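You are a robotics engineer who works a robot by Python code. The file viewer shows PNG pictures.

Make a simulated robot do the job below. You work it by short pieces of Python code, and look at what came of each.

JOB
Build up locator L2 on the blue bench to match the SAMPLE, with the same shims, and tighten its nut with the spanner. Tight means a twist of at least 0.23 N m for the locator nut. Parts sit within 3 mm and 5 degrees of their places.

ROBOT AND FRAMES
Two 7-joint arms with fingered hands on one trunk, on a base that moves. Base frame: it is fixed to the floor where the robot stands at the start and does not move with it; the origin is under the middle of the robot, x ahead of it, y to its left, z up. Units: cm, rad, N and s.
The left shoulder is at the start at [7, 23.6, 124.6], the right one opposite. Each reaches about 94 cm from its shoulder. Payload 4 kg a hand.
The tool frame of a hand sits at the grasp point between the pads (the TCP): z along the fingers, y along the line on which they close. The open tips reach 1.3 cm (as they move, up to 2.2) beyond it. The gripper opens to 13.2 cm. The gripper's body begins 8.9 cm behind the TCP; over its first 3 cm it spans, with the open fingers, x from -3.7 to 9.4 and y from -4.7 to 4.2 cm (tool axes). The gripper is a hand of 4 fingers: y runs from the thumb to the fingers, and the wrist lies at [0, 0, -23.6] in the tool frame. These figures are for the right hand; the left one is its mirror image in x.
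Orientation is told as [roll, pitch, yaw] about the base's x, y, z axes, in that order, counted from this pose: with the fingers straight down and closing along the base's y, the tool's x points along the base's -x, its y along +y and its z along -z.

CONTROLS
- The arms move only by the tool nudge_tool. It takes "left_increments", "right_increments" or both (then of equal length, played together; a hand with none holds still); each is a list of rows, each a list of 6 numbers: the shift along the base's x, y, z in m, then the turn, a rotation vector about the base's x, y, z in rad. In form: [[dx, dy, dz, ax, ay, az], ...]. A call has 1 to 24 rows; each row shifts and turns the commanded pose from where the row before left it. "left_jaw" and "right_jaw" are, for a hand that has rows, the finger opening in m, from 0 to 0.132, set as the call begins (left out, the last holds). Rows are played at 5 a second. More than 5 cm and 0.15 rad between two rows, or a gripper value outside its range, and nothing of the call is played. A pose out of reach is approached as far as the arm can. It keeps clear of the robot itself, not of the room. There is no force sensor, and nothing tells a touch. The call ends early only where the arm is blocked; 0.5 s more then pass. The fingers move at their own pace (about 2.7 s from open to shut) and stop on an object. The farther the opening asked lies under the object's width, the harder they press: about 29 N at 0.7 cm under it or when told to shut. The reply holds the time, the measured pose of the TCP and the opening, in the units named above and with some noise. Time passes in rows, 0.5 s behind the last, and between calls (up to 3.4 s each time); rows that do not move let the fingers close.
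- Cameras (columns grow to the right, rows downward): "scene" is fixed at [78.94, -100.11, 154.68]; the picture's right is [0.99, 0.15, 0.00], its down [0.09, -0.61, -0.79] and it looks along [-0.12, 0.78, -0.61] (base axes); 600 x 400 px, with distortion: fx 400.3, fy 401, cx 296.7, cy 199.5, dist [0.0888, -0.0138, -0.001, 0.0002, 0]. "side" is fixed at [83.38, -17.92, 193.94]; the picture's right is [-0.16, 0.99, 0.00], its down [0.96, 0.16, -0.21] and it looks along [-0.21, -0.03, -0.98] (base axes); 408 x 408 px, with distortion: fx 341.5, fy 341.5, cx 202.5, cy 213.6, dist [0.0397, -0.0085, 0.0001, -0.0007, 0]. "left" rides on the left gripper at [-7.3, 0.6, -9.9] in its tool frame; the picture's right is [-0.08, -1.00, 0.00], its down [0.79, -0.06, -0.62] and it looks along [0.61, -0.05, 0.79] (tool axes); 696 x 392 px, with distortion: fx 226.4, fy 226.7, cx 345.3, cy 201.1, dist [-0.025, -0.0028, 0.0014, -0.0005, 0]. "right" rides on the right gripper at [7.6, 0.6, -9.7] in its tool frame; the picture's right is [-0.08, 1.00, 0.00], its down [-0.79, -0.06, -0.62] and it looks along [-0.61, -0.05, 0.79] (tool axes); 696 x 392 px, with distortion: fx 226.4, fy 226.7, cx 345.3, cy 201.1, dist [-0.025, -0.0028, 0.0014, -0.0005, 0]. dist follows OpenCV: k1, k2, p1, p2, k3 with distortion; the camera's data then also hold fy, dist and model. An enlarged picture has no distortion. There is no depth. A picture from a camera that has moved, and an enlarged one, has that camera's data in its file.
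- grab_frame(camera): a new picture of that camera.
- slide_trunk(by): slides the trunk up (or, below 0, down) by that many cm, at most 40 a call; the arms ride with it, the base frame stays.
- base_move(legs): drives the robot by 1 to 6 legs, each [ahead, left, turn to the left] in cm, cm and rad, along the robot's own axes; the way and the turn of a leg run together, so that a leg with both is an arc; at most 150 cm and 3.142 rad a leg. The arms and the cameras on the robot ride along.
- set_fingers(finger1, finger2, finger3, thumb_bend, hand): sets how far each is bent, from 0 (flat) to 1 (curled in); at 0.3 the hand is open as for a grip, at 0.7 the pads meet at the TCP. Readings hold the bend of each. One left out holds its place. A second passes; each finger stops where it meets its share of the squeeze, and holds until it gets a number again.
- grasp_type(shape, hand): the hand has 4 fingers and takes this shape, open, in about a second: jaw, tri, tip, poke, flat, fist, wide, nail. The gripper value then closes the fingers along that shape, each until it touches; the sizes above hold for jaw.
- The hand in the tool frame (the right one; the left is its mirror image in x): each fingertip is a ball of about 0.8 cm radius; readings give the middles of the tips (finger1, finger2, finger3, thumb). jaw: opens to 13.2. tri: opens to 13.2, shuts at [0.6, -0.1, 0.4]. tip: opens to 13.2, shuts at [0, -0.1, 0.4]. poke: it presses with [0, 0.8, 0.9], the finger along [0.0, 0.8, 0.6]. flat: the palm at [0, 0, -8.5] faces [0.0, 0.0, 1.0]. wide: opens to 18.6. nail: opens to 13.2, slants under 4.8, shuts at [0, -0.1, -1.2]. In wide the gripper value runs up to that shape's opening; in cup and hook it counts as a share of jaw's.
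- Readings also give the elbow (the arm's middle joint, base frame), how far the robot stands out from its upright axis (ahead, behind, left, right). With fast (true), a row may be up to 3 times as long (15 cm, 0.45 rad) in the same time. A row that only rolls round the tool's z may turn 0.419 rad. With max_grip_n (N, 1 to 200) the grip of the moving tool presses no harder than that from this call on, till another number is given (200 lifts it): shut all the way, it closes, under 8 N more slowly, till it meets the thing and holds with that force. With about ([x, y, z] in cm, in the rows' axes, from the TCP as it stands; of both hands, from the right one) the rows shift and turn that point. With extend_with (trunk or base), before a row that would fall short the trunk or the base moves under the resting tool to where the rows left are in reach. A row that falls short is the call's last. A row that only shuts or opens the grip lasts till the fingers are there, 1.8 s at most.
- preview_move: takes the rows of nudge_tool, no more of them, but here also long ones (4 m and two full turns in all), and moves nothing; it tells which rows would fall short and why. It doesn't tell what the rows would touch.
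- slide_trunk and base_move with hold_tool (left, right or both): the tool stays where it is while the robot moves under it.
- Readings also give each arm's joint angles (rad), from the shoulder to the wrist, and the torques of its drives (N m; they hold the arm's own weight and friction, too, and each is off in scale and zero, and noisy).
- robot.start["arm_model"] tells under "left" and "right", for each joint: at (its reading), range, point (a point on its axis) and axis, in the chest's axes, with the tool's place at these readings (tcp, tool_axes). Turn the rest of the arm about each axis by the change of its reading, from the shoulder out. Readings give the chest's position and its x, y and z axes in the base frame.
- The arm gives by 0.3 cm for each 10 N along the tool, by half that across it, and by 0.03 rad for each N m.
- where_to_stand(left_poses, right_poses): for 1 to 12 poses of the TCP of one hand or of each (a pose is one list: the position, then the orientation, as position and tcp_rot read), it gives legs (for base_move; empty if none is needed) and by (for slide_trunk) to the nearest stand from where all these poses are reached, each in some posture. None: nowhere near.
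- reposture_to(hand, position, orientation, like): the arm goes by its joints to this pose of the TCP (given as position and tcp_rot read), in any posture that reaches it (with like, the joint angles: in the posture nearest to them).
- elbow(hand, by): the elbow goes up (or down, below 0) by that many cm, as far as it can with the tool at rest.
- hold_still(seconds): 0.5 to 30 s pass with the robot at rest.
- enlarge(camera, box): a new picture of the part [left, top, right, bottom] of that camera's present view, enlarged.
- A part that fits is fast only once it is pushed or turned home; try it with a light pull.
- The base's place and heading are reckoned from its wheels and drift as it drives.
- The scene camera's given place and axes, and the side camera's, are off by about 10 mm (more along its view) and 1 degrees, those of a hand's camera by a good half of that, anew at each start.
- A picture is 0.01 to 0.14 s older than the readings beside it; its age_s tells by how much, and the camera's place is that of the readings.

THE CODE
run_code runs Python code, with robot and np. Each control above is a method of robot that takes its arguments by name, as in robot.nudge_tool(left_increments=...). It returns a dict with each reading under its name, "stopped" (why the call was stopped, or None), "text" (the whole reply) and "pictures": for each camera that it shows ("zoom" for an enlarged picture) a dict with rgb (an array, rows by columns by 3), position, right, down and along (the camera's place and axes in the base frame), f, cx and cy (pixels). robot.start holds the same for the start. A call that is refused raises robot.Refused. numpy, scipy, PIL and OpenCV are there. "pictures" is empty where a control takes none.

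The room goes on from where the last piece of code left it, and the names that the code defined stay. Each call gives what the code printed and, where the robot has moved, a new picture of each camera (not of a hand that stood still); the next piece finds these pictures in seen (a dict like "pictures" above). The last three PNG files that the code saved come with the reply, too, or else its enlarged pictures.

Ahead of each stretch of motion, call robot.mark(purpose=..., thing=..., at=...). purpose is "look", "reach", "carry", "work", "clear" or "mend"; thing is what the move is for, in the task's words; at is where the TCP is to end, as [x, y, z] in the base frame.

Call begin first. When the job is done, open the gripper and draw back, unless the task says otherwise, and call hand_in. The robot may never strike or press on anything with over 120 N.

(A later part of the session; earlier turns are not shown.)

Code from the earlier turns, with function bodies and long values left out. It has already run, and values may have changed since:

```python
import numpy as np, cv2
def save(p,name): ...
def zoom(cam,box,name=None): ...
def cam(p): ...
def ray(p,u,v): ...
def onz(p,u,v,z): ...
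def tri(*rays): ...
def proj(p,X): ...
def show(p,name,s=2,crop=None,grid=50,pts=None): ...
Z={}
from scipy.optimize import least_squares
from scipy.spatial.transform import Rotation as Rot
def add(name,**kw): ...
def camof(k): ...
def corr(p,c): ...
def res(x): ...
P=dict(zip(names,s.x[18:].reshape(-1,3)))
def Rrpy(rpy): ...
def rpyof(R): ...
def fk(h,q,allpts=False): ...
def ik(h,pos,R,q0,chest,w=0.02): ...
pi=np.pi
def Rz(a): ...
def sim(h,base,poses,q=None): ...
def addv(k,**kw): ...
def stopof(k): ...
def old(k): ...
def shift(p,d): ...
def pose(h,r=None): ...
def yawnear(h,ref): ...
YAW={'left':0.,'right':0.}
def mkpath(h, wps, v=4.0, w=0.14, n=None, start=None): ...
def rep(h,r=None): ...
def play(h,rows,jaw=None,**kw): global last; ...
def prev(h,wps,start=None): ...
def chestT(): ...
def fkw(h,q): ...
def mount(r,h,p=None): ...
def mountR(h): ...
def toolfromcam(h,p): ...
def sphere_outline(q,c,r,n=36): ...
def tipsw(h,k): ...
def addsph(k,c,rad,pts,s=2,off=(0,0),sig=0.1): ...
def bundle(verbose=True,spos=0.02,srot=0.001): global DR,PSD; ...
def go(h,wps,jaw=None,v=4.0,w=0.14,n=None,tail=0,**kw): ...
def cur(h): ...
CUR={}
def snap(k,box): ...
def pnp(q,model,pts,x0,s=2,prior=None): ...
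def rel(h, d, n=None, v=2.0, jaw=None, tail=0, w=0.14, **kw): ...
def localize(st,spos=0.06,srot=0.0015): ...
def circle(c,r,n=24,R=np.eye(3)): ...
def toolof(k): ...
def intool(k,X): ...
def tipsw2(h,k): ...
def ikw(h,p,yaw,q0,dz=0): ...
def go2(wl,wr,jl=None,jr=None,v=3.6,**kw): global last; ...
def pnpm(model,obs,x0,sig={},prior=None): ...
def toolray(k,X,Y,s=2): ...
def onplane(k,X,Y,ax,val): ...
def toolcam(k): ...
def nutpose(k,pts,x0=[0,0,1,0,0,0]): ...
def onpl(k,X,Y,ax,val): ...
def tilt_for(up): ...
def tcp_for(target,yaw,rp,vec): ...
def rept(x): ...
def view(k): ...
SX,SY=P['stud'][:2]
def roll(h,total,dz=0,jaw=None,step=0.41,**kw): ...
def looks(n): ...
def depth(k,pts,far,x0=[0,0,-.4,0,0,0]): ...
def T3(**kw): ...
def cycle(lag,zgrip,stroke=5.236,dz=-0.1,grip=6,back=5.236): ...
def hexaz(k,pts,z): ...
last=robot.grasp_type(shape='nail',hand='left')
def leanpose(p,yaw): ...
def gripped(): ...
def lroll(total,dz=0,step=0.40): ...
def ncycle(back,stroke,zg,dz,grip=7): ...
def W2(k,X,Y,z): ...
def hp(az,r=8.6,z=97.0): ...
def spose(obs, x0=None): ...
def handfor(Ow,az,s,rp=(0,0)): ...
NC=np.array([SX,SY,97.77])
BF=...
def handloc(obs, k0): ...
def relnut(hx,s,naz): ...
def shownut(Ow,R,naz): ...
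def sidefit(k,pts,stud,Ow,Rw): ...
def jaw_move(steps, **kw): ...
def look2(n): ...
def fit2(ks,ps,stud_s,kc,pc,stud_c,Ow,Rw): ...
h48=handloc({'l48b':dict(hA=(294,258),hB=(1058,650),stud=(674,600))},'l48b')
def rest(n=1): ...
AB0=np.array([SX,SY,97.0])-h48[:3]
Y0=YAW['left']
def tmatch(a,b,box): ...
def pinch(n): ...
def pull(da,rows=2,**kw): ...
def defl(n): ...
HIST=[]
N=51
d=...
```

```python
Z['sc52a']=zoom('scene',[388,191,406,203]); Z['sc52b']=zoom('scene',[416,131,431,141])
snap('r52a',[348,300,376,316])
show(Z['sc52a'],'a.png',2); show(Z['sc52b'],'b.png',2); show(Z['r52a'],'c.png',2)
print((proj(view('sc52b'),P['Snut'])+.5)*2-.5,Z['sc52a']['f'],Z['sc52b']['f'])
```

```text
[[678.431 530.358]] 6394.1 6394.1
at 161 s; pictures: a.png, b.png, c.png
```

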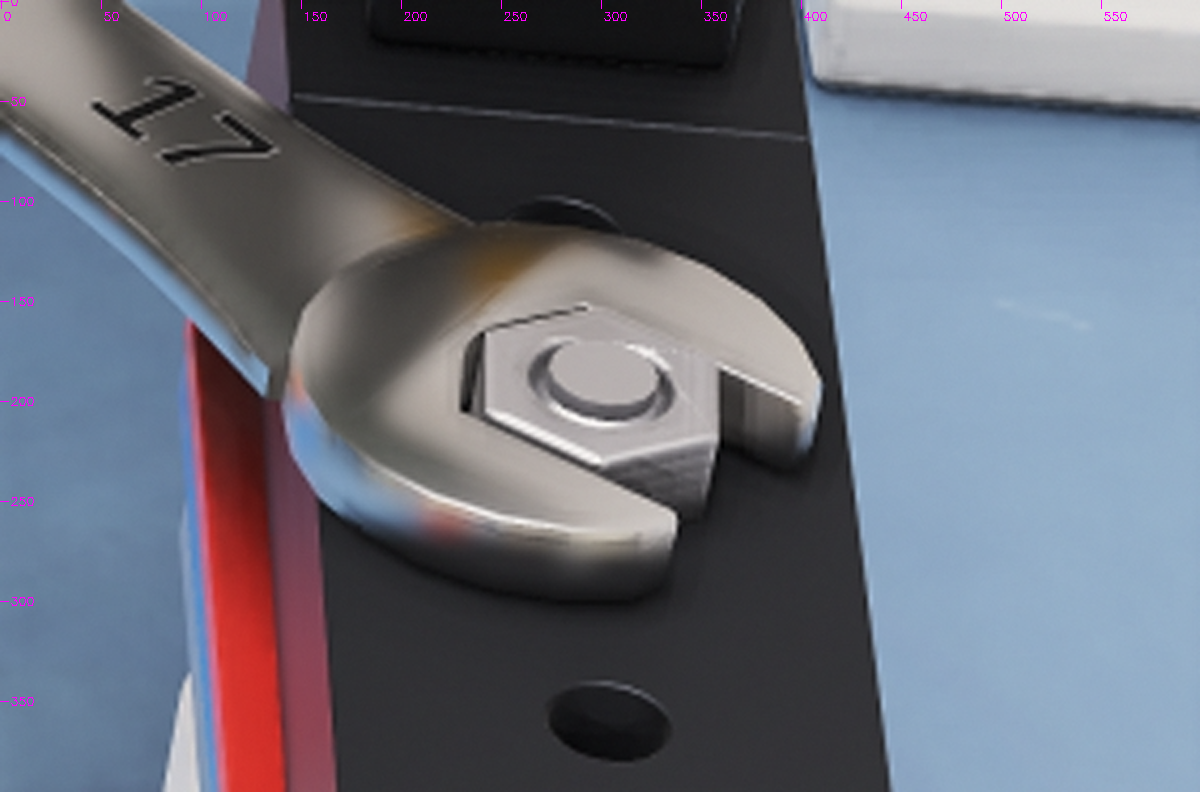

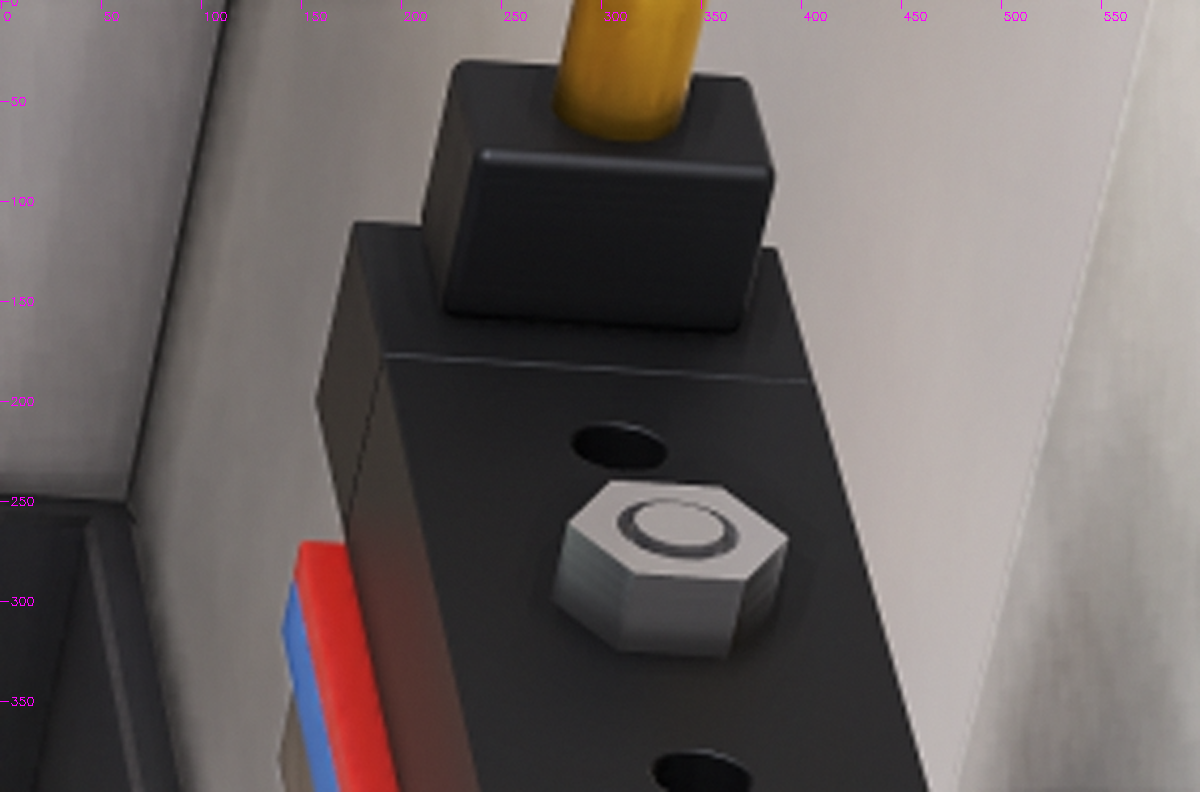

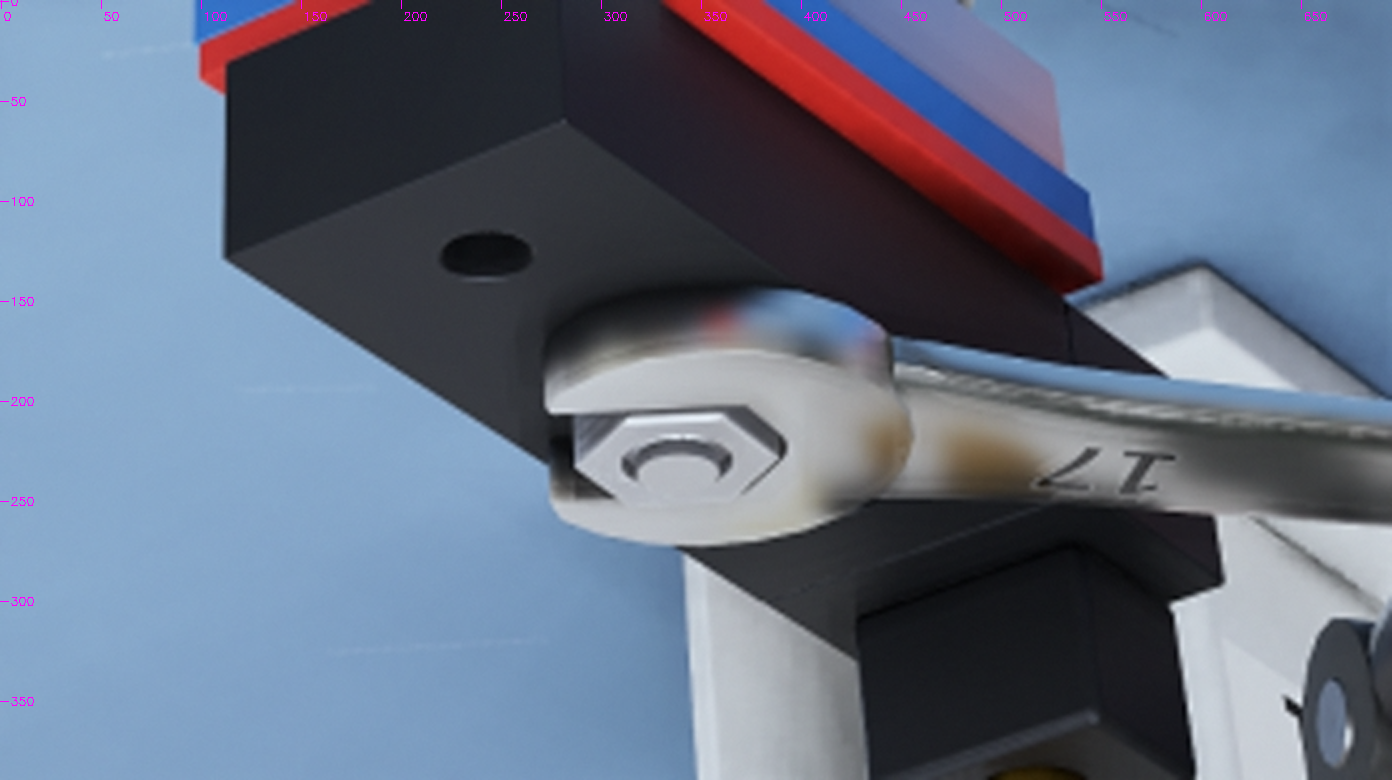

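```python
az=hexaz('si51',[(424,339),(531,361),(563,470),(492,561),(381,539),(347,428)],97.74)
NAZ=az+round((0.811-1.41-az)/(pi/3))*pi/3; print('NAZ',NAZ)
s51=spose({'l51b':{'tipL':(586,673),'inL':(520,512),'thr':(641,476),'inR':(798,518),'tipR':(853,679)},'l51a':dict(E0=(614,678),E1=(715,691))})
h51=handloc({'l51b':dict(hB=(1036,311),cA1=(66,538),stud=(674,605))},'l51b'); Ow,Rw=relnut(h51,s51,NAZ)
Ow,Rw=fit2('si51',dict(inL=(436,320),inR=(581,461),tipL=(287,481),tipR=(439,626)),(454,451),'sc51',dict(tipL=(708,672),inL=(497,570),tipR=(832,556)),(636,535),Ow,Rw)
# gap under the nut, from the earlier clear pictures
BF['hA2']=BF['hA']
def planefit(k,pts,tgt):
    q0=view(k); M=np.array([BF[n] for n in pts]); uv=(np.array(list(pts.values()),float)+.5)/2-.5
    def Q(x):
        q=dict(q0); q['cx']=q0['cx']+x[0]; q['cy']=q0['cy']+x[1]; return q
    s=least_squares(lambda x:(proj(Q(x),M)-uv).ravel(),np.zeros(2)); q=Q(s.x); print(k,'res',np.round(s.fun*2,1))
    for xy,px in tgt:
        t=least_squares(lambda z:proj(q,[xy[0],xy[1],z[0]])[0]-((np.array(px)+.5)/2-.5),[97.]); print('   z over block',t.x[0]-96.97,'res',np.round(t.fun*2,1))
cn=lambda a:np.array([SX,SY])+0.99*np.array([np.cos(a),np.sin(a)])
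planefit('r41a',dict(hA=(499,222),hB=(825,440),cA0=(571,98),cA1=(260,226),sB0=(1054,438)),[(cn(0.811+pi),(686,294)),(cn(0.811+pi),(686,366)),(cn(0.811+pi+pi/3),(598,320)),(cn(0.811+pi-pi/3),(759,323)),((SX,SY),(676,423))])
planefit('sc42',dict(hA=(270,482),hB=(247,251),cA0=(144,532),cA1=(406,554),sB0=(121,187),sB1=(361,206)),[(cn(0.811+4*pi/3),(281,396)),(cn(0.811+pi),(217,383)),(cn(0.811+5*pi/3),(324,371)),((SX,SY),(265,317))])
```

```text
centre [ 91.347 -23.295  97.74 ] r 0.9698213236797759 corner az 0.48590234507660424 27.84015362839876
NAZ -0.5612952061199934
 spose [-8.657 -0.38   0.43   0.124 -0.054  3.407] sd [0.074 0.006 0.038 0.006 0.005 0.001] maxres 6.579048889096271 up [0.02  0.133 0.991]
 hand [ 86.929 -19.729  94.951   0.149   0.065   2.481] d [ 1.64  -2.829 -1.902  0.005  0.085  0.213] maxres 70.90998964383358
 rpy [-0.038 -0.078 -0.39 ] O [ 2.966  0.26  -1.885] L low [ 3.556 -0.536 -1.817] R low [ 3.259  1.208 -1.883]
 res [ 0.  -0.9  1.1 -0.6 -0.1  1.  -1.   1.1  1.4 -4.4 -4.   1.7  2.   2.7]
 rpy [-0.038 -0.078 -0.582] O [-0.135 -0.02  -0.791] L low [ 0.292 -0.913 -0.722] R low [ 0.334  0.855 -0.789]
r41a res [ 1.5 -0.7 -0.2 -0.4  0.6  1.5  0.7  0.7 -2.6 -1.1]
   z over block 0.04522855633312872 res [-0.8  0.1]
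   z over block 0.7969608056164645 res [ 4.  -0.3]
   z over block 0.1153872185299889 res [-0.7  0. ]
   z over block 0.06283054420589451 res [-0.8  0.1]
   z over block 0.9134484498188726 res [-0.5  0. ]
sc42 res [-2.2 -0.2  0.7  1.6 -0.7 -2.2 -0.3 -1.3  0.3  1.3  2.2  0.7]
   z over block 0.1002373330445323 res [-1.1 -0.2]
   z over block 0.058317932266064076 res [-0.2 -0. ]
   z over block 0.13333650263399477 res [-2.1 -0.4]
   z over block 0.9024273004670391 res [2.1 0.4]
at 161 s; pictures: none, as the robot has not moved
```

```python
def arcrows(T0,ejv,seq):
    # seq: (turn about the stud, draw-back along the jaw, sideways, up), each counted from the start
    S=np.array([SX,SY,0]); lv=np.array([-ejv[1],ejv[0],0]); rows=[]; Tp=np.array(T0); tp=0
    for th,d,l,u in seq:
        T=S+Rot.from_euler('z',th).as_matrix()@(np.array(T0)-d*ejv+l*lv-S)+[0,0,u]
        rows.append([float(x) for x in (T-Tp)/100]+[0.,0.,float(th-tp)]); Tp=T; tp=th
    return rows,Tp
ej=np.array([np.cos(NAZ),np.sin(NAZ),0]); el=np.array([-ej[1],ej[0],0])
TH=2.094+0.02
w=np.array([.35,.7]+[1]*13+[.75,.45,.2]); w=np.cumsum(w)/w.sum()
seq=[(0.015,0.25,0,0),(0.02,0.9,0,0.02),(0.02,1.6,0,0.05),(0.025,2.1,0,0.08)]+[(0.025+(TH-0.025)*x,2.25 if x<.97 else 2.15,0,0.1 if x<.9 else 0.04) for x in w]
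rows,Te=arcrows(cur('left')[:3],ej,seq); print(len(rows),np.abs(np.array(rows)[:,5]).max(),Te)
print(robot.preview_move(left_increments=rows)['text'])
robot.mark(purpose='work',thing='spanner, set anew on the locator nut',at=[float(x) for x in Te])
play('left',rows); YAW['left']+=TH; rep('left'); print(cur('left'))
NAZ+=2*pi/3; ej=np.array([np.cos(NAZ),np.sin(NAZ),0]); el=np.array([-ej[1],ej[0],0])
look2(53); pinch(53)
snap('l53c',[290,270,380,335]); show(Z['l53c'],'c.png',2)
snap('r53a',[340,296,384,322]); show(Z['r53a'],'b.png',2)
```

```text
22 0.1352103559870551 [ 88.959 -33.962  96.892]
every row is in reach
left fingertips at the last pose, as now bent (base frame): [[95.6, -38.6, 97.7], [90.1, -34.3, 98.0], [97.1, -34.2, 97.5], [87.4, -33.4, 97.8]]
t 166.2 stop None left [88.86, -33.77, 96.88] [0.145, -0.016, -1.898] w 0.91 
 q [1.648, -0.093, -1.866, 1.342, -1.215, 0.014, 2.702] tq [18.78, 1.9, 7.39, -1.77, 0.31, -0.33, -0.2] 
 tips [[-2.29, 7.79, 0.37], [-0.06, 1.36, -1.01], [2.33, 7.84, 0.43], [0.05, -1.57, -1.25]] bend [0.27, 0.72, 0.26, 0.57] chest [35.94, -22.59, 133.66]
[ 88.882 -33.897  96.822   4.383   0.146  -0.015]
 shank [ 2.04 -0.49  0.91] finger [0.63 0.1  0.83] thumb [-54.14 -17.94   0.88] 17 [5.07 4.28 0.96]
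at 166 s; pictures: scene, left, side, a.png, c.png, b.png
```

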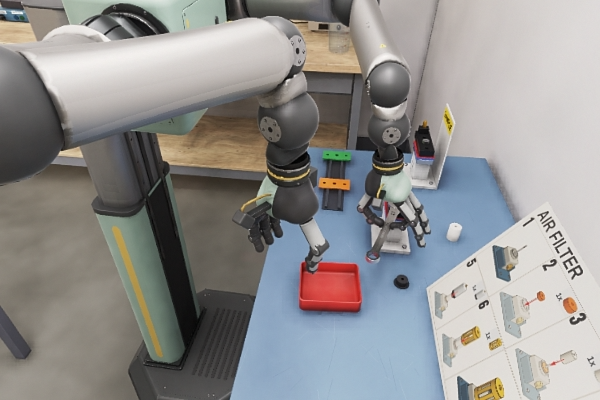

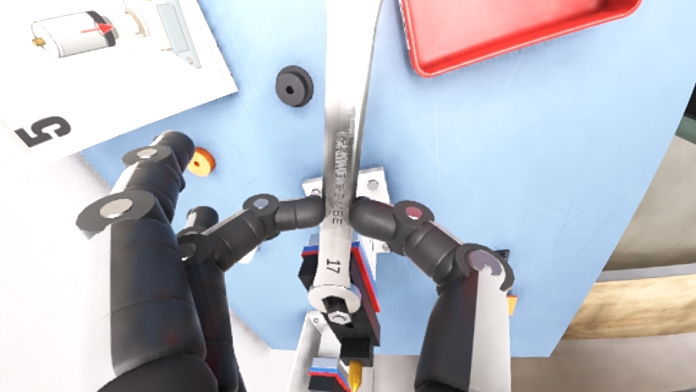

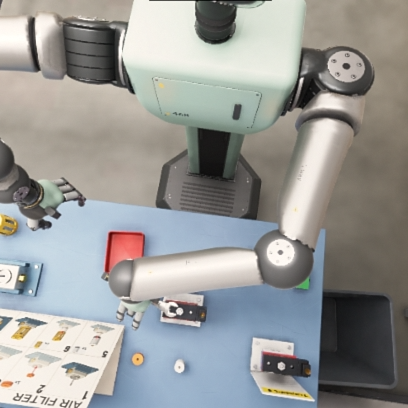

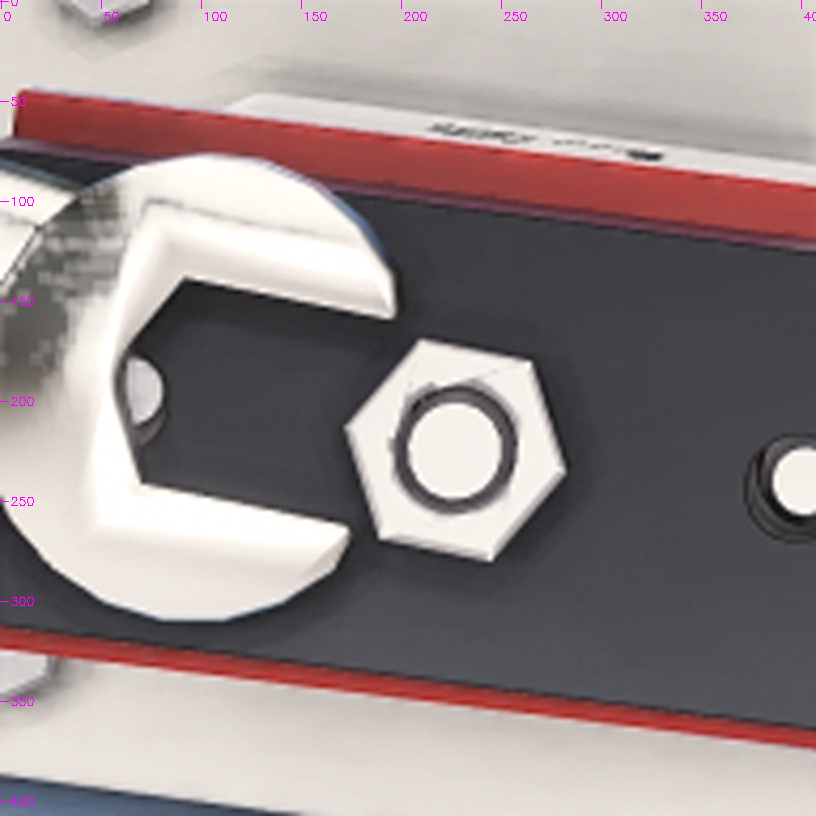

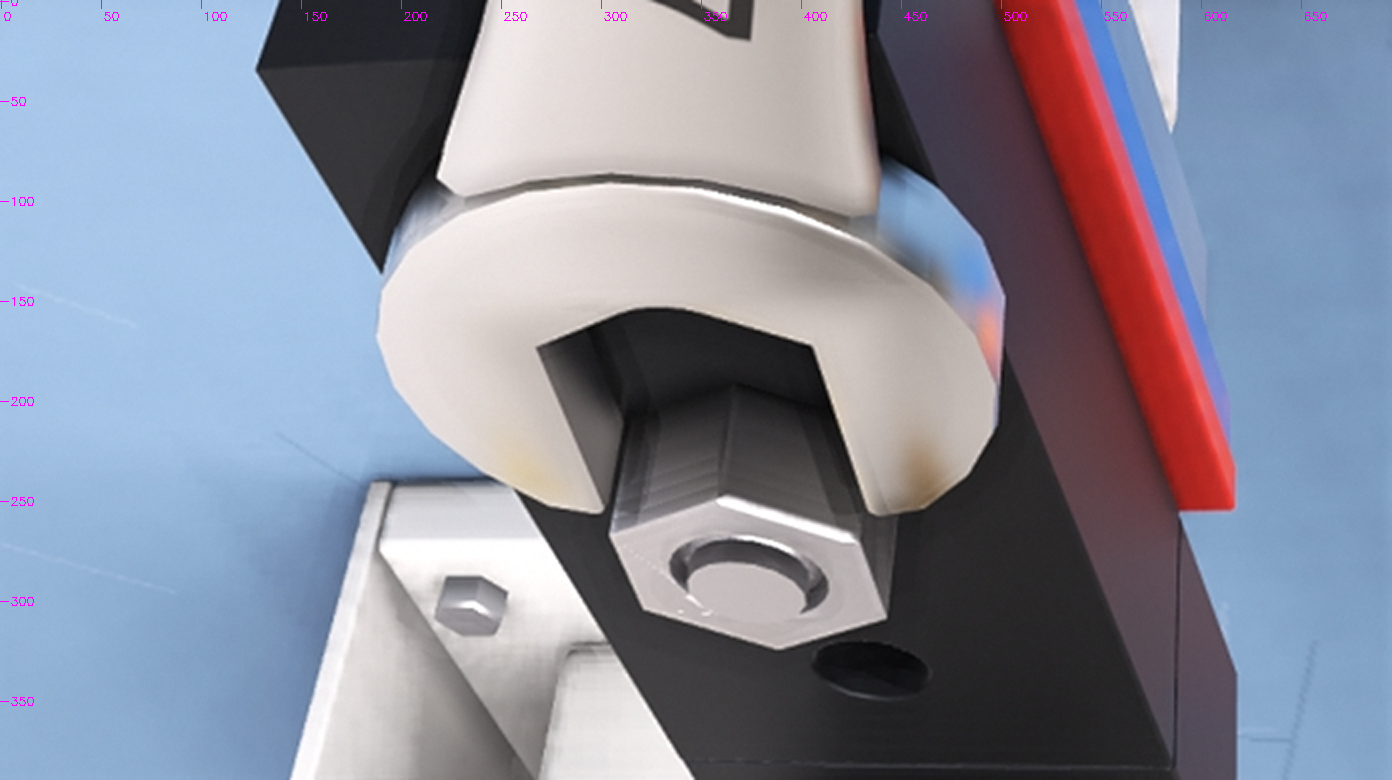

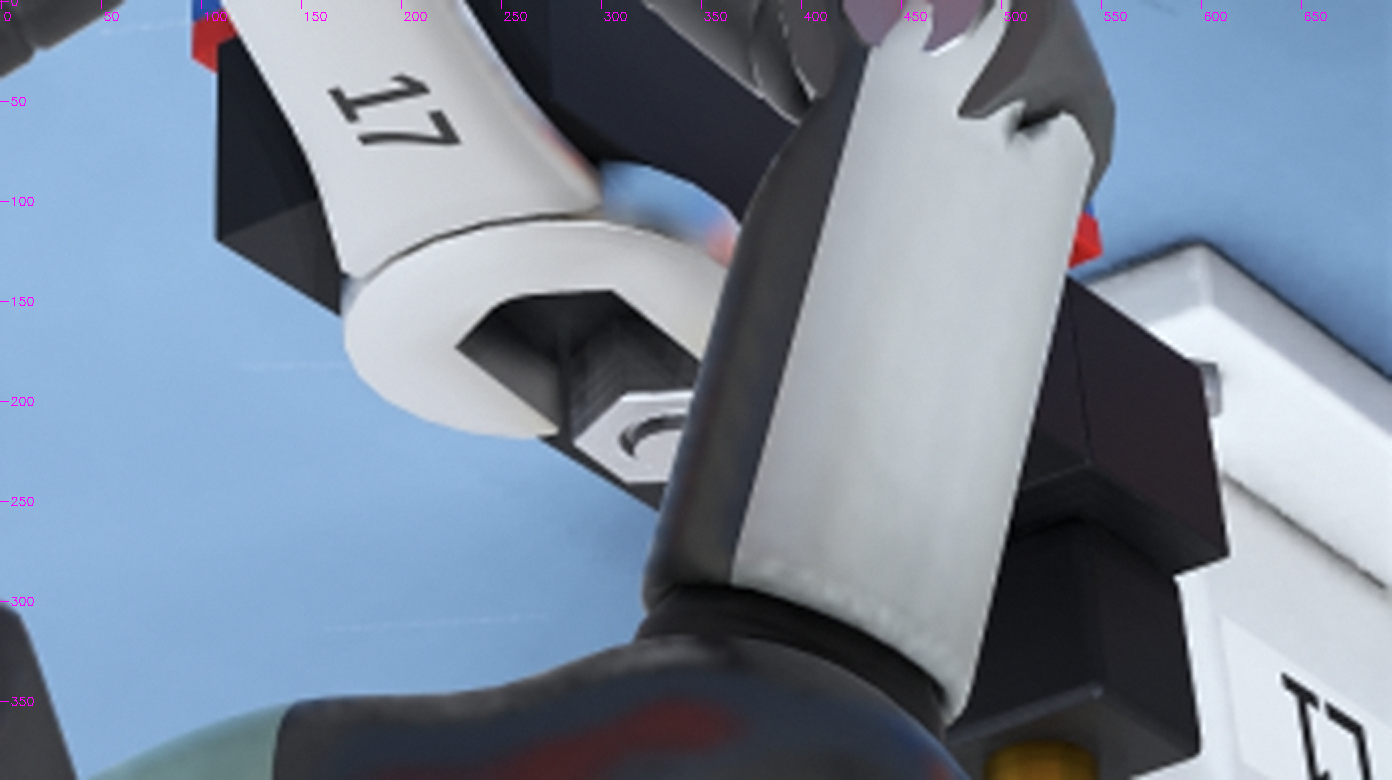

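```python
jaw_move([[0.15,-0.05,0.06]])
look2(54); pinch(54)
snap('l54c',[290,270,380,335]); show(Z['l54c'],'c.png',2); show(Z['l54a'],'b.png',2)
```

```text
t 166.9 stop None left [89.06, -33.72, 96.85] [0.145, -0.017, -1.899] w 0.91 
 q [1.649, -0.091, -1.866, 1.34, -1.215, 0.017, 2.697] tq [18.82, 2.96, 8.14, -2.17, 0.34, -0.27, -0.15] 
 tips [[-2.29, 7.79, 0.37], [-0.06, 1.36, -1.01], [2.33, 7.84, 0.43], [0.05, -1.57, -1.25]] bend [0.27, 0.72, 0.26, 0.57] chest [35.95, -22.6, 133.66]
[ 89.101 -33.749  96.857   4.382   0.146  -0.016]
 shank [ 2.05 -0.56  0.92] finger [0.49 0.22 0.82] thumb [-47.35 -15.95   0.88] 17 [6.07 1.75 0.97]
at 167 s; pictures: scene, side, a.png, c.png, b.png
```

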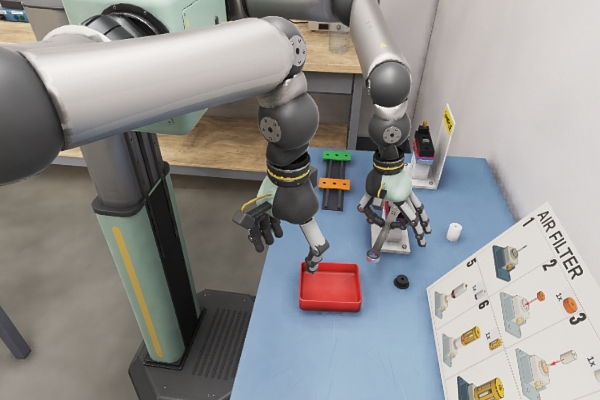

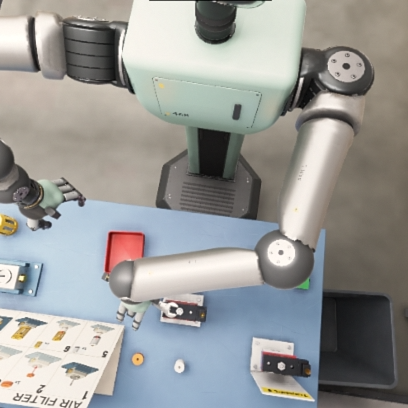

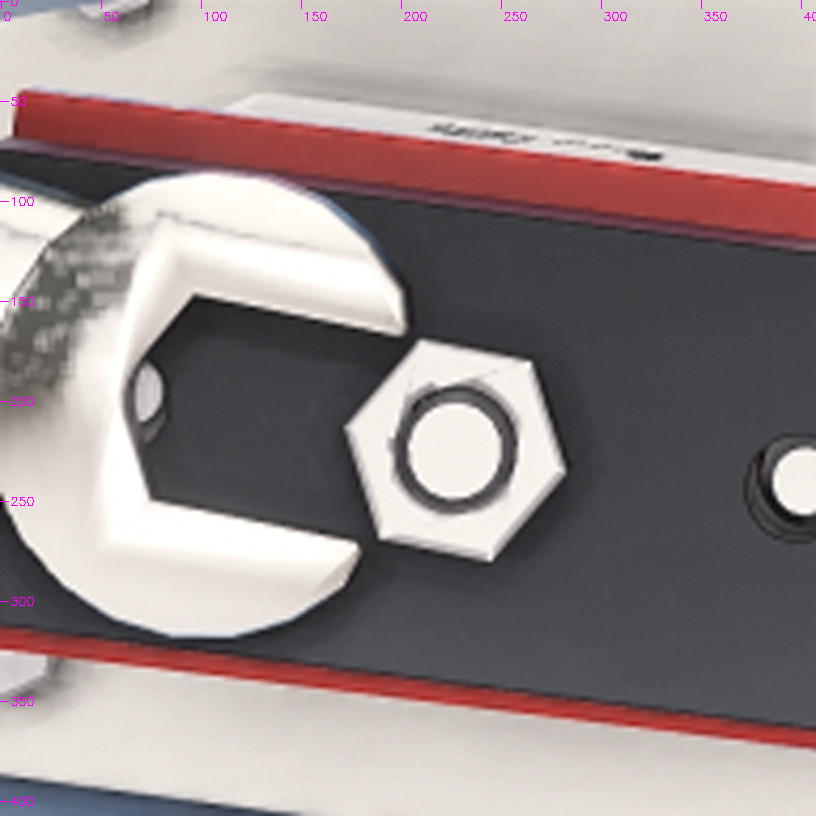

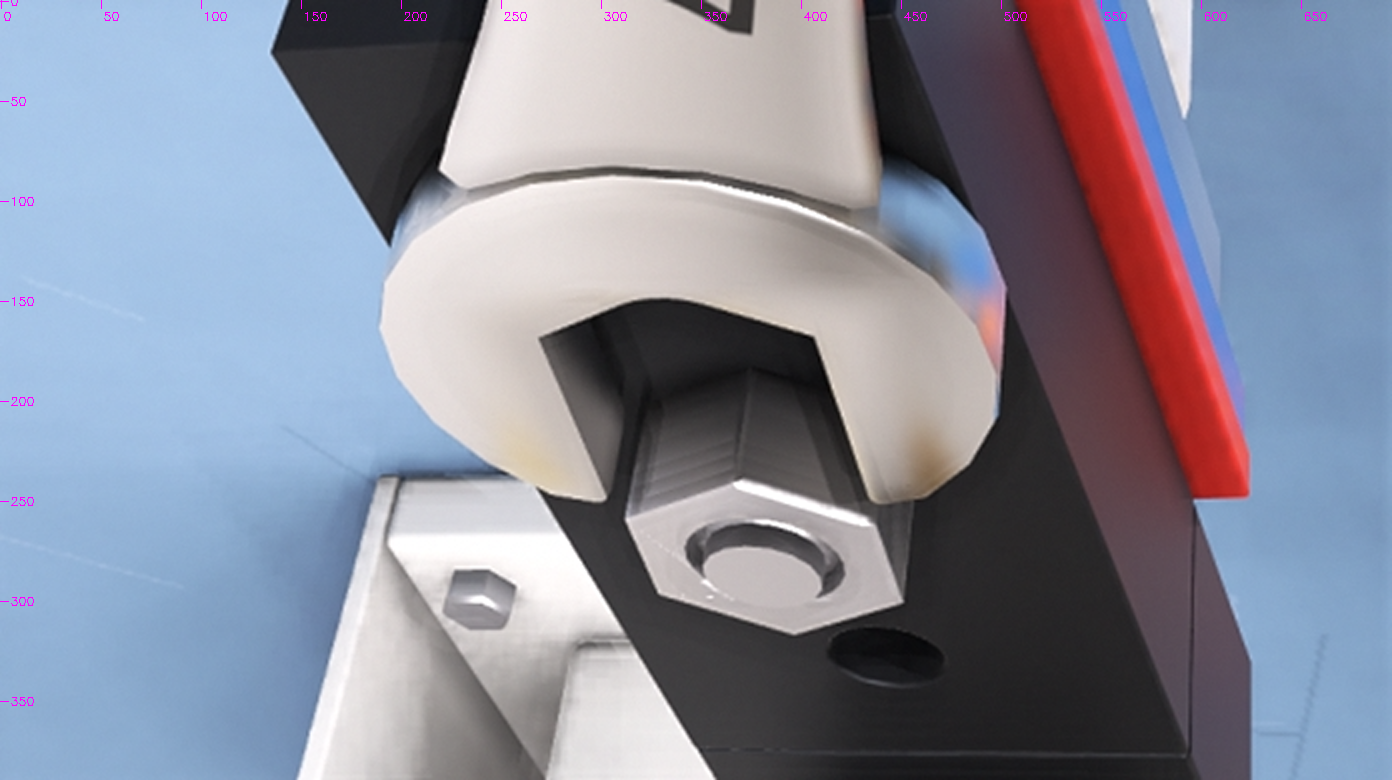

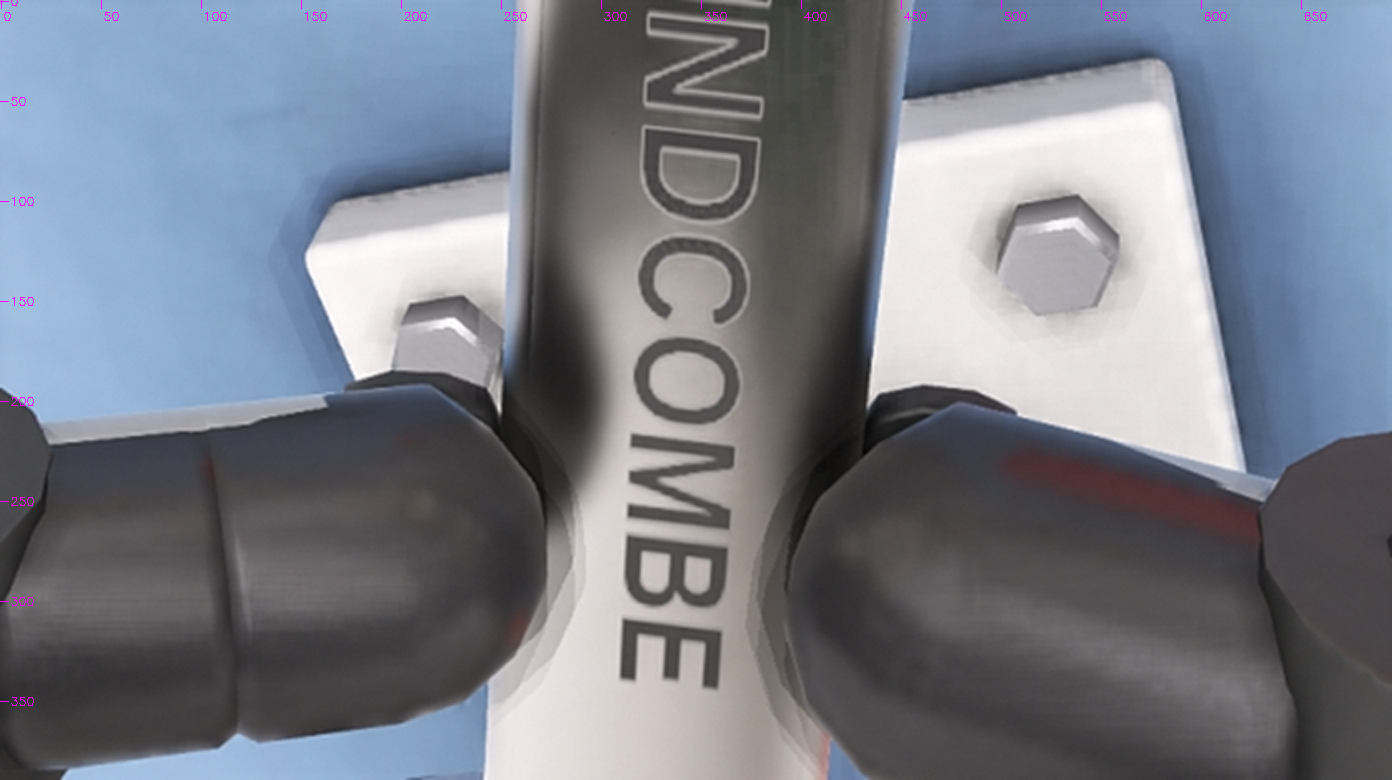

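```python
jaw_move([[0.08,0.04,0.0],[0.15,0.005,0],[0.15,0,0]])
look2(55); pinch(55)
snap('l55c',[290,270,380,335]); show(Z['l55c'],'c.png',2); show(Z['l55a'],'b.png',2)
```

```text
t 167.8 stop None left [88.89, -33.5, 96.83] [0.145, -0.016, -1.896] w 0.91 
 q [1.648, -0.082, -1.864, 1.351, -1.216, 0.012, 2.7] tq [19.12, 3.99, 6.61, -2.26, -0.7, -0.4, -0.06] 
 tips [[-2.29, 7.79, 0.37], [-0.06, 1.36, -1.01], [2.33, 7.84, 0.43], [0.05, -1.57, -1.25]] bend [0.27, 0.72, 0.26, 0.57] chest [35.84, -22.81, 133.56]
[ 88.9   -33.512  96.822   4.385   0.145  -0.016]
 shank [ 1.33 -1.09  0.93] finger [0.14 0.17 0.82] thumb [-49.02 -16.85   0.88] 17 [2.63 2.23 0.97]
at 168 s; pictures: scene, side, a.png, c.png, b.png
```

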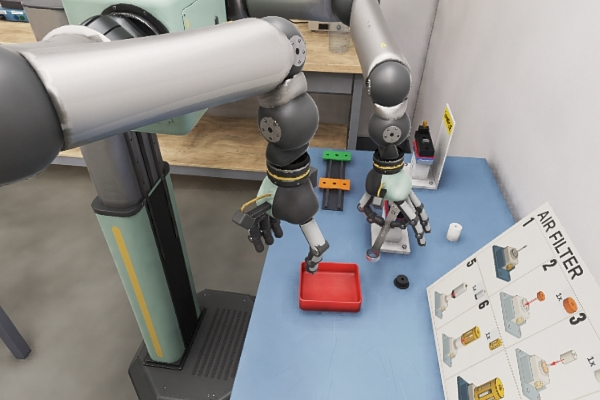

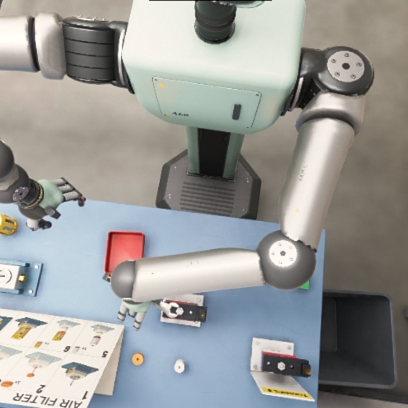

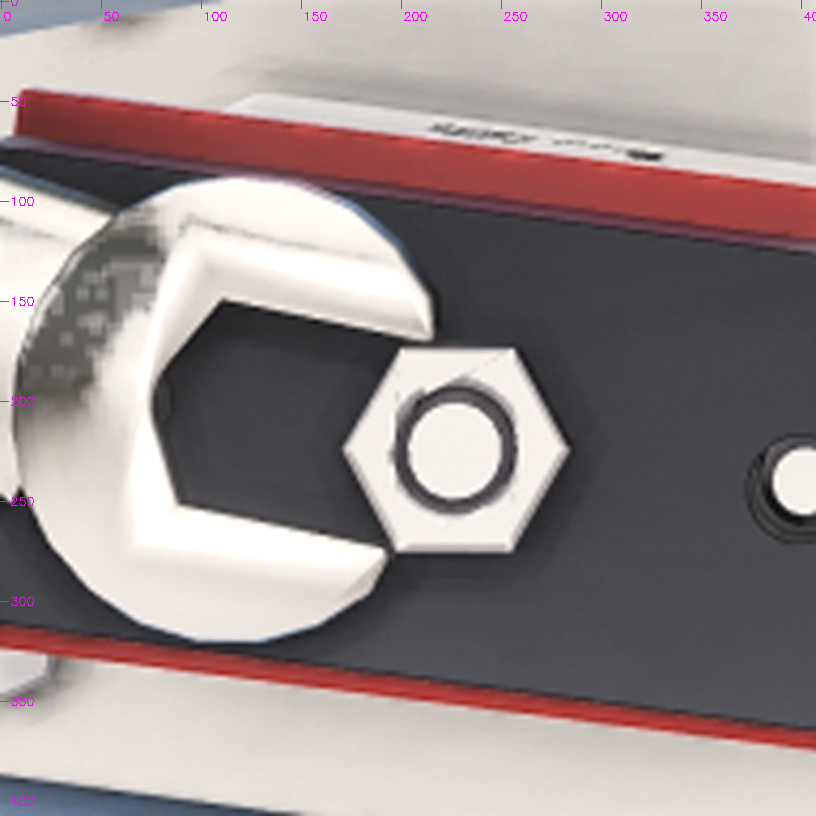

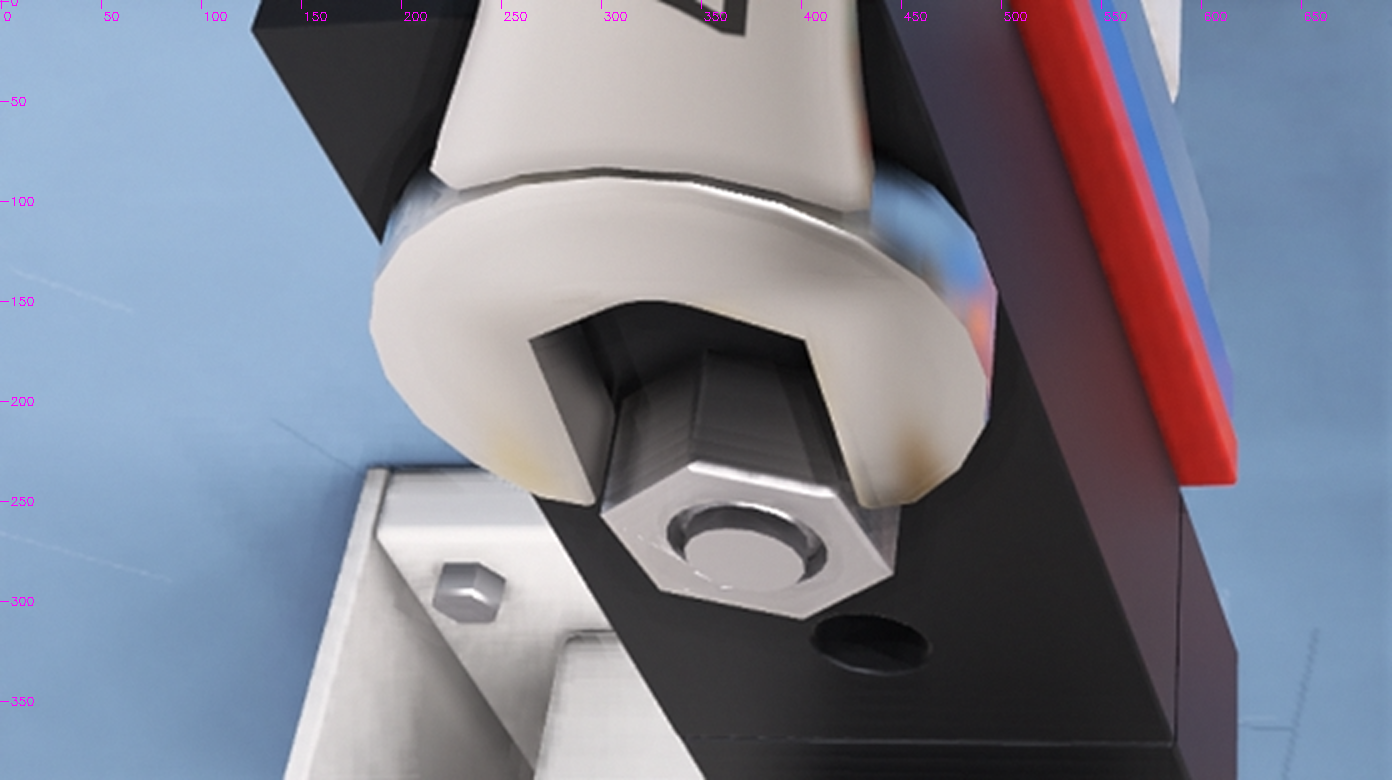

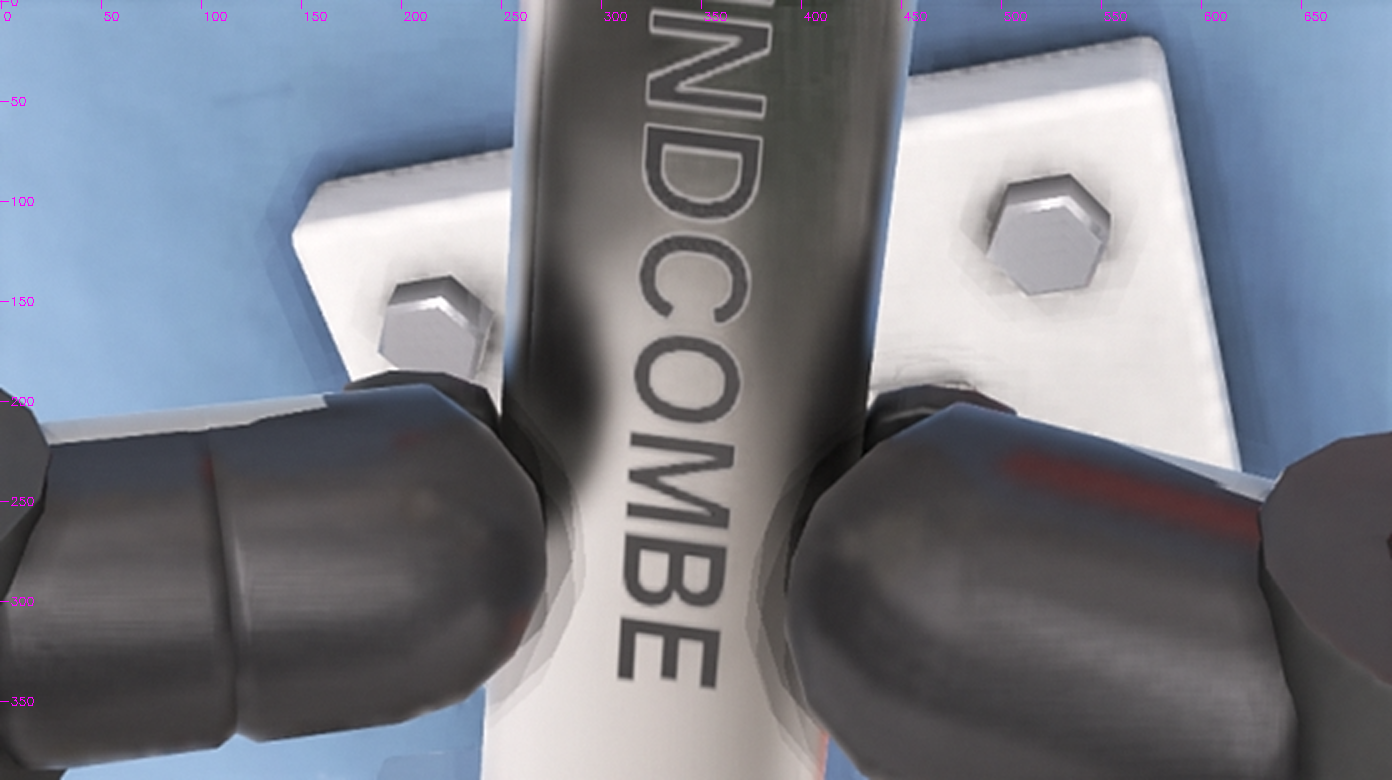

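```python
az=hexaz('si55',[(401,348),(514,348),(571,450),(514,553),(397,552),(342,450)],97.78)
NAZ=az+round((1.73-az)/(pi/3))*pi/3; print('NAZ',NAZ); ej=np.array([np.cos(NAZ),np.sin(NAZ),0]); el=np.array([-ej[1],ej[0],0])
s55=spose({'l55c':{'tipL':(596,500),'inL':(528,339),'thr':(650,301),'inR':(806,340),'tipR':(862,501)},'l55a':dict(E0=(617,676),E1=(716,689))})
c=CUR['l55c']; h55=np.array([*c[:3],c[4],c[5],c[3]]); Ow,Rw=relnut(h55,s55,NAZ)
Ow[2]=96.99
Ow,Rw=sidefit('si55',dict(inL=(177,504),inR=(222,298),tipL=(386,548),tipR=(432,341)),(454,451),Ow,Rw); shownut(Ow,Rw,NAZ)
def sprows(T0,Ow,Rw,keys):
    # keys: spanner poses in the nut's frame (x, y, z of its seat; roll; yaw against the nut), one row each
    v=Rw.T@(np.array(T0)-Ow); rows=[]; Tp=np.array(T0); Rp=Rw; Rn=Rot.from_euler('z',NAZ).as_matrix()
    for x,y,z,ro,pi_,ya in keys:
        R=Rn@Rot.from_euler('xyz',[ro,pi_,ya]).as_matrix(); T=NC+Rn@[x,y,z]+R@v
        rows.append([float(a) for a in (T-Tp)/100]+[float(a) for a in Rot.from_matrix(R@Rp.T).as_rotvec()]); Tp=T; Rp=R
    return rows,Tp
Rn=Rot.from_euler('z',NAZ).as_matrix(); o0=Rn.T@(Ow-NC); e0=Rot.from_matrix(Rn.T@Rw).as_euler('xyz'); print(o0,e0)
keys=[(o0[0]-0.3,o0[1]+0.06,-0.72,e0[0],e0[1],e0[2]),(o0[0]-0.45,o0[1]+0.06,-0.3,0.02,0,e0[2]+0.03),(o0[0]-0.4,0.2,0.25,0.06,0,e0[2]*0.55),(-1.6,0.0,0.45,0.11,0,e0[2]*0.2),(-0.9,-0.15,0.45,0.14,0,0),(-0.45,-0.19,0.38,0.145,0,0),(-0.36,-0.19,0.15,0.145,0,0),(-0.35,-0.19,0.02,0.145,0,0)]
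rows,Te=sprows(h55[:3],Ow,Rw,keys); print(np.round(rows,4),Te)
print(robot.preview_move(left_increments=rows)['text'])
```

```text
centre [ 91.348 -23.29   97.78 ] r 0.9886092081626227 corner az -0.3684560059404296 -21.110974076633806
NAZ 1.7259390964527657
 spose [-8.691 -0.428  0.445  0.108 -0.059  3.413] sd [0.074 0.007 0.038 0.006 0.005 0.001] maxres 6.133944030122507 up [0.027 0.12  0.992]
 rpy [-0.027 -0.004  1.52 ] O [-1.773  0.392 -0.708] L low [-1.514 -0.566 -0.682] R low [-1.151  1.166 -0.73 ]
 side corr [0.095 0.044 0.007] maxres 0.8414336792723134 anchor [-0.004 -0.001  0.   ]
 rpy [-0.027 -0.004  1.527] O [-1.744  0.292 -0.78 ] L low [-1.478 -0.664 -0.754] R low [-1.128  1.07  -0.802]
[-1.744  0.292 -0.78 ] [-0.027 -0.004 -0.199]
[[-0.    -0.003  0.001 -0.    -0.     0.   ]
 [ 0.003 -0.002  0.005 -0.003  0.047  0.03 ]
 [ 0.006 -0.     0.006 -0.001  0.04   0.06 ]
 [ 0.007  0.005  0.003 -0.004  0.05   0.07 ]
 [ 0.004  0.007  0.001 -0.004  0.03   0.04 ]
 [-0.     0.004 -0.001 -0.001  0.005 -0.   ]
 [-0.     0.001 -0.002  0.     0.     0.   ]
 [-0.     0.    -0.001  0.     0.     0.   ]] [ 90.885 -32.374  98.013]
every row is in reach
left fingertips at the last pose, as now bent (base frame): [[98.4, -35.5, 97.8], [92.3, -32.4, 99.1], [99.0, -31.0, 97.4], [89.4, -32.0, 99.3]]
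at 168 s; pictures: scene, side
```

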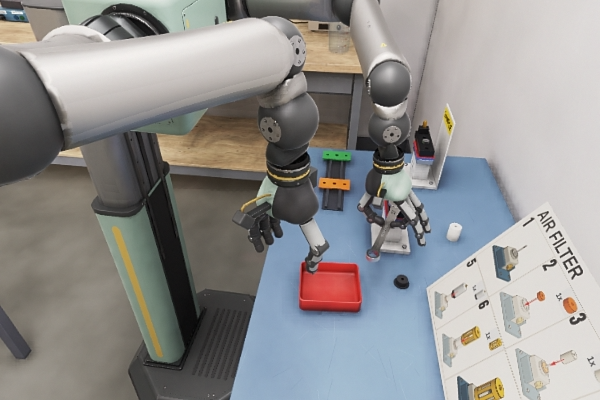

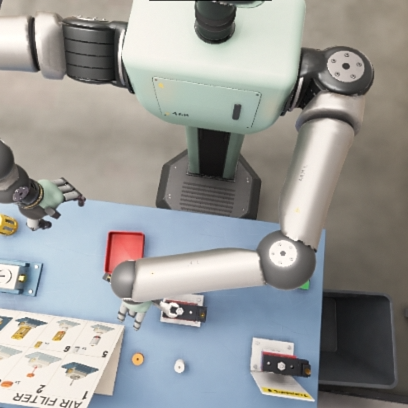

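```python
keys=[(o0[0]-0.35,o0[1]+0.07,-0.74,e0[0],e0[1],e0[2]),(o0[0]-0.5,o0[1]+0.06,-0.3,0.01,0,e0[2]+0.03),(o0[0]-0.45,0.2,0.25,0.05,0,e0[2]*0.55),(-1.6,0.0,0.5,0.09,0,e0[2]*0.2),(-0.9,-0.17,0.5,0.115,0,0),(-0.45,-0.21,0.42,0.12,0,0),(-0.36,-0.21,0.2,0.12,0,0),(-0.35,-0.21,0.06,0.12,0,0)]
rows,Te=sprows(h55[:3],Ow,Rw,keys)
robot.mark(purpose='mend',thing='spanner, set anew on the locator nut',at=[float(x) for x in Te])
play('left',rows); YAW['left']+=0.199; rep('left'); print(cur('left'))
look2(56); pinch(56)
snap('r56a',[340,296,384,322]); show(Z['r56a'],'b.png',2)
```

```text
t 169.7 stop None left [90.98, -32.33, 98.18] [0.01, -0.062, -1.693] w 0.91 
 q [1.632, -0.099, -1.822, 1.14, -1.299, 0.176, 2.714] tq [20.67, 1.77, 7.11, -1.6, 0.22, -0.23, -0.23] 
 tips [[-2.29, 7.79, 0.37], [-0.06, 1.36, -1.01], [2.33, 7.84, 0.43], [0.05, -1.57, -1.25]] bend [0.27, 0.72, 0.26, 0.57] chest [35.88, -22.77, 133.56]
[ 90.972 -32.333  98.13    4.588   0.01   -0.062]
 shank [ 2.75 -0.96  0.91] finger [1.82 0.19 0.77] thumb [ 2.28 -1.06  0.9 ] 17 [ 7.43 -9.09  0.95]
at 170 s; pictures: scene, left, side, a.png, c.png, b.png
```

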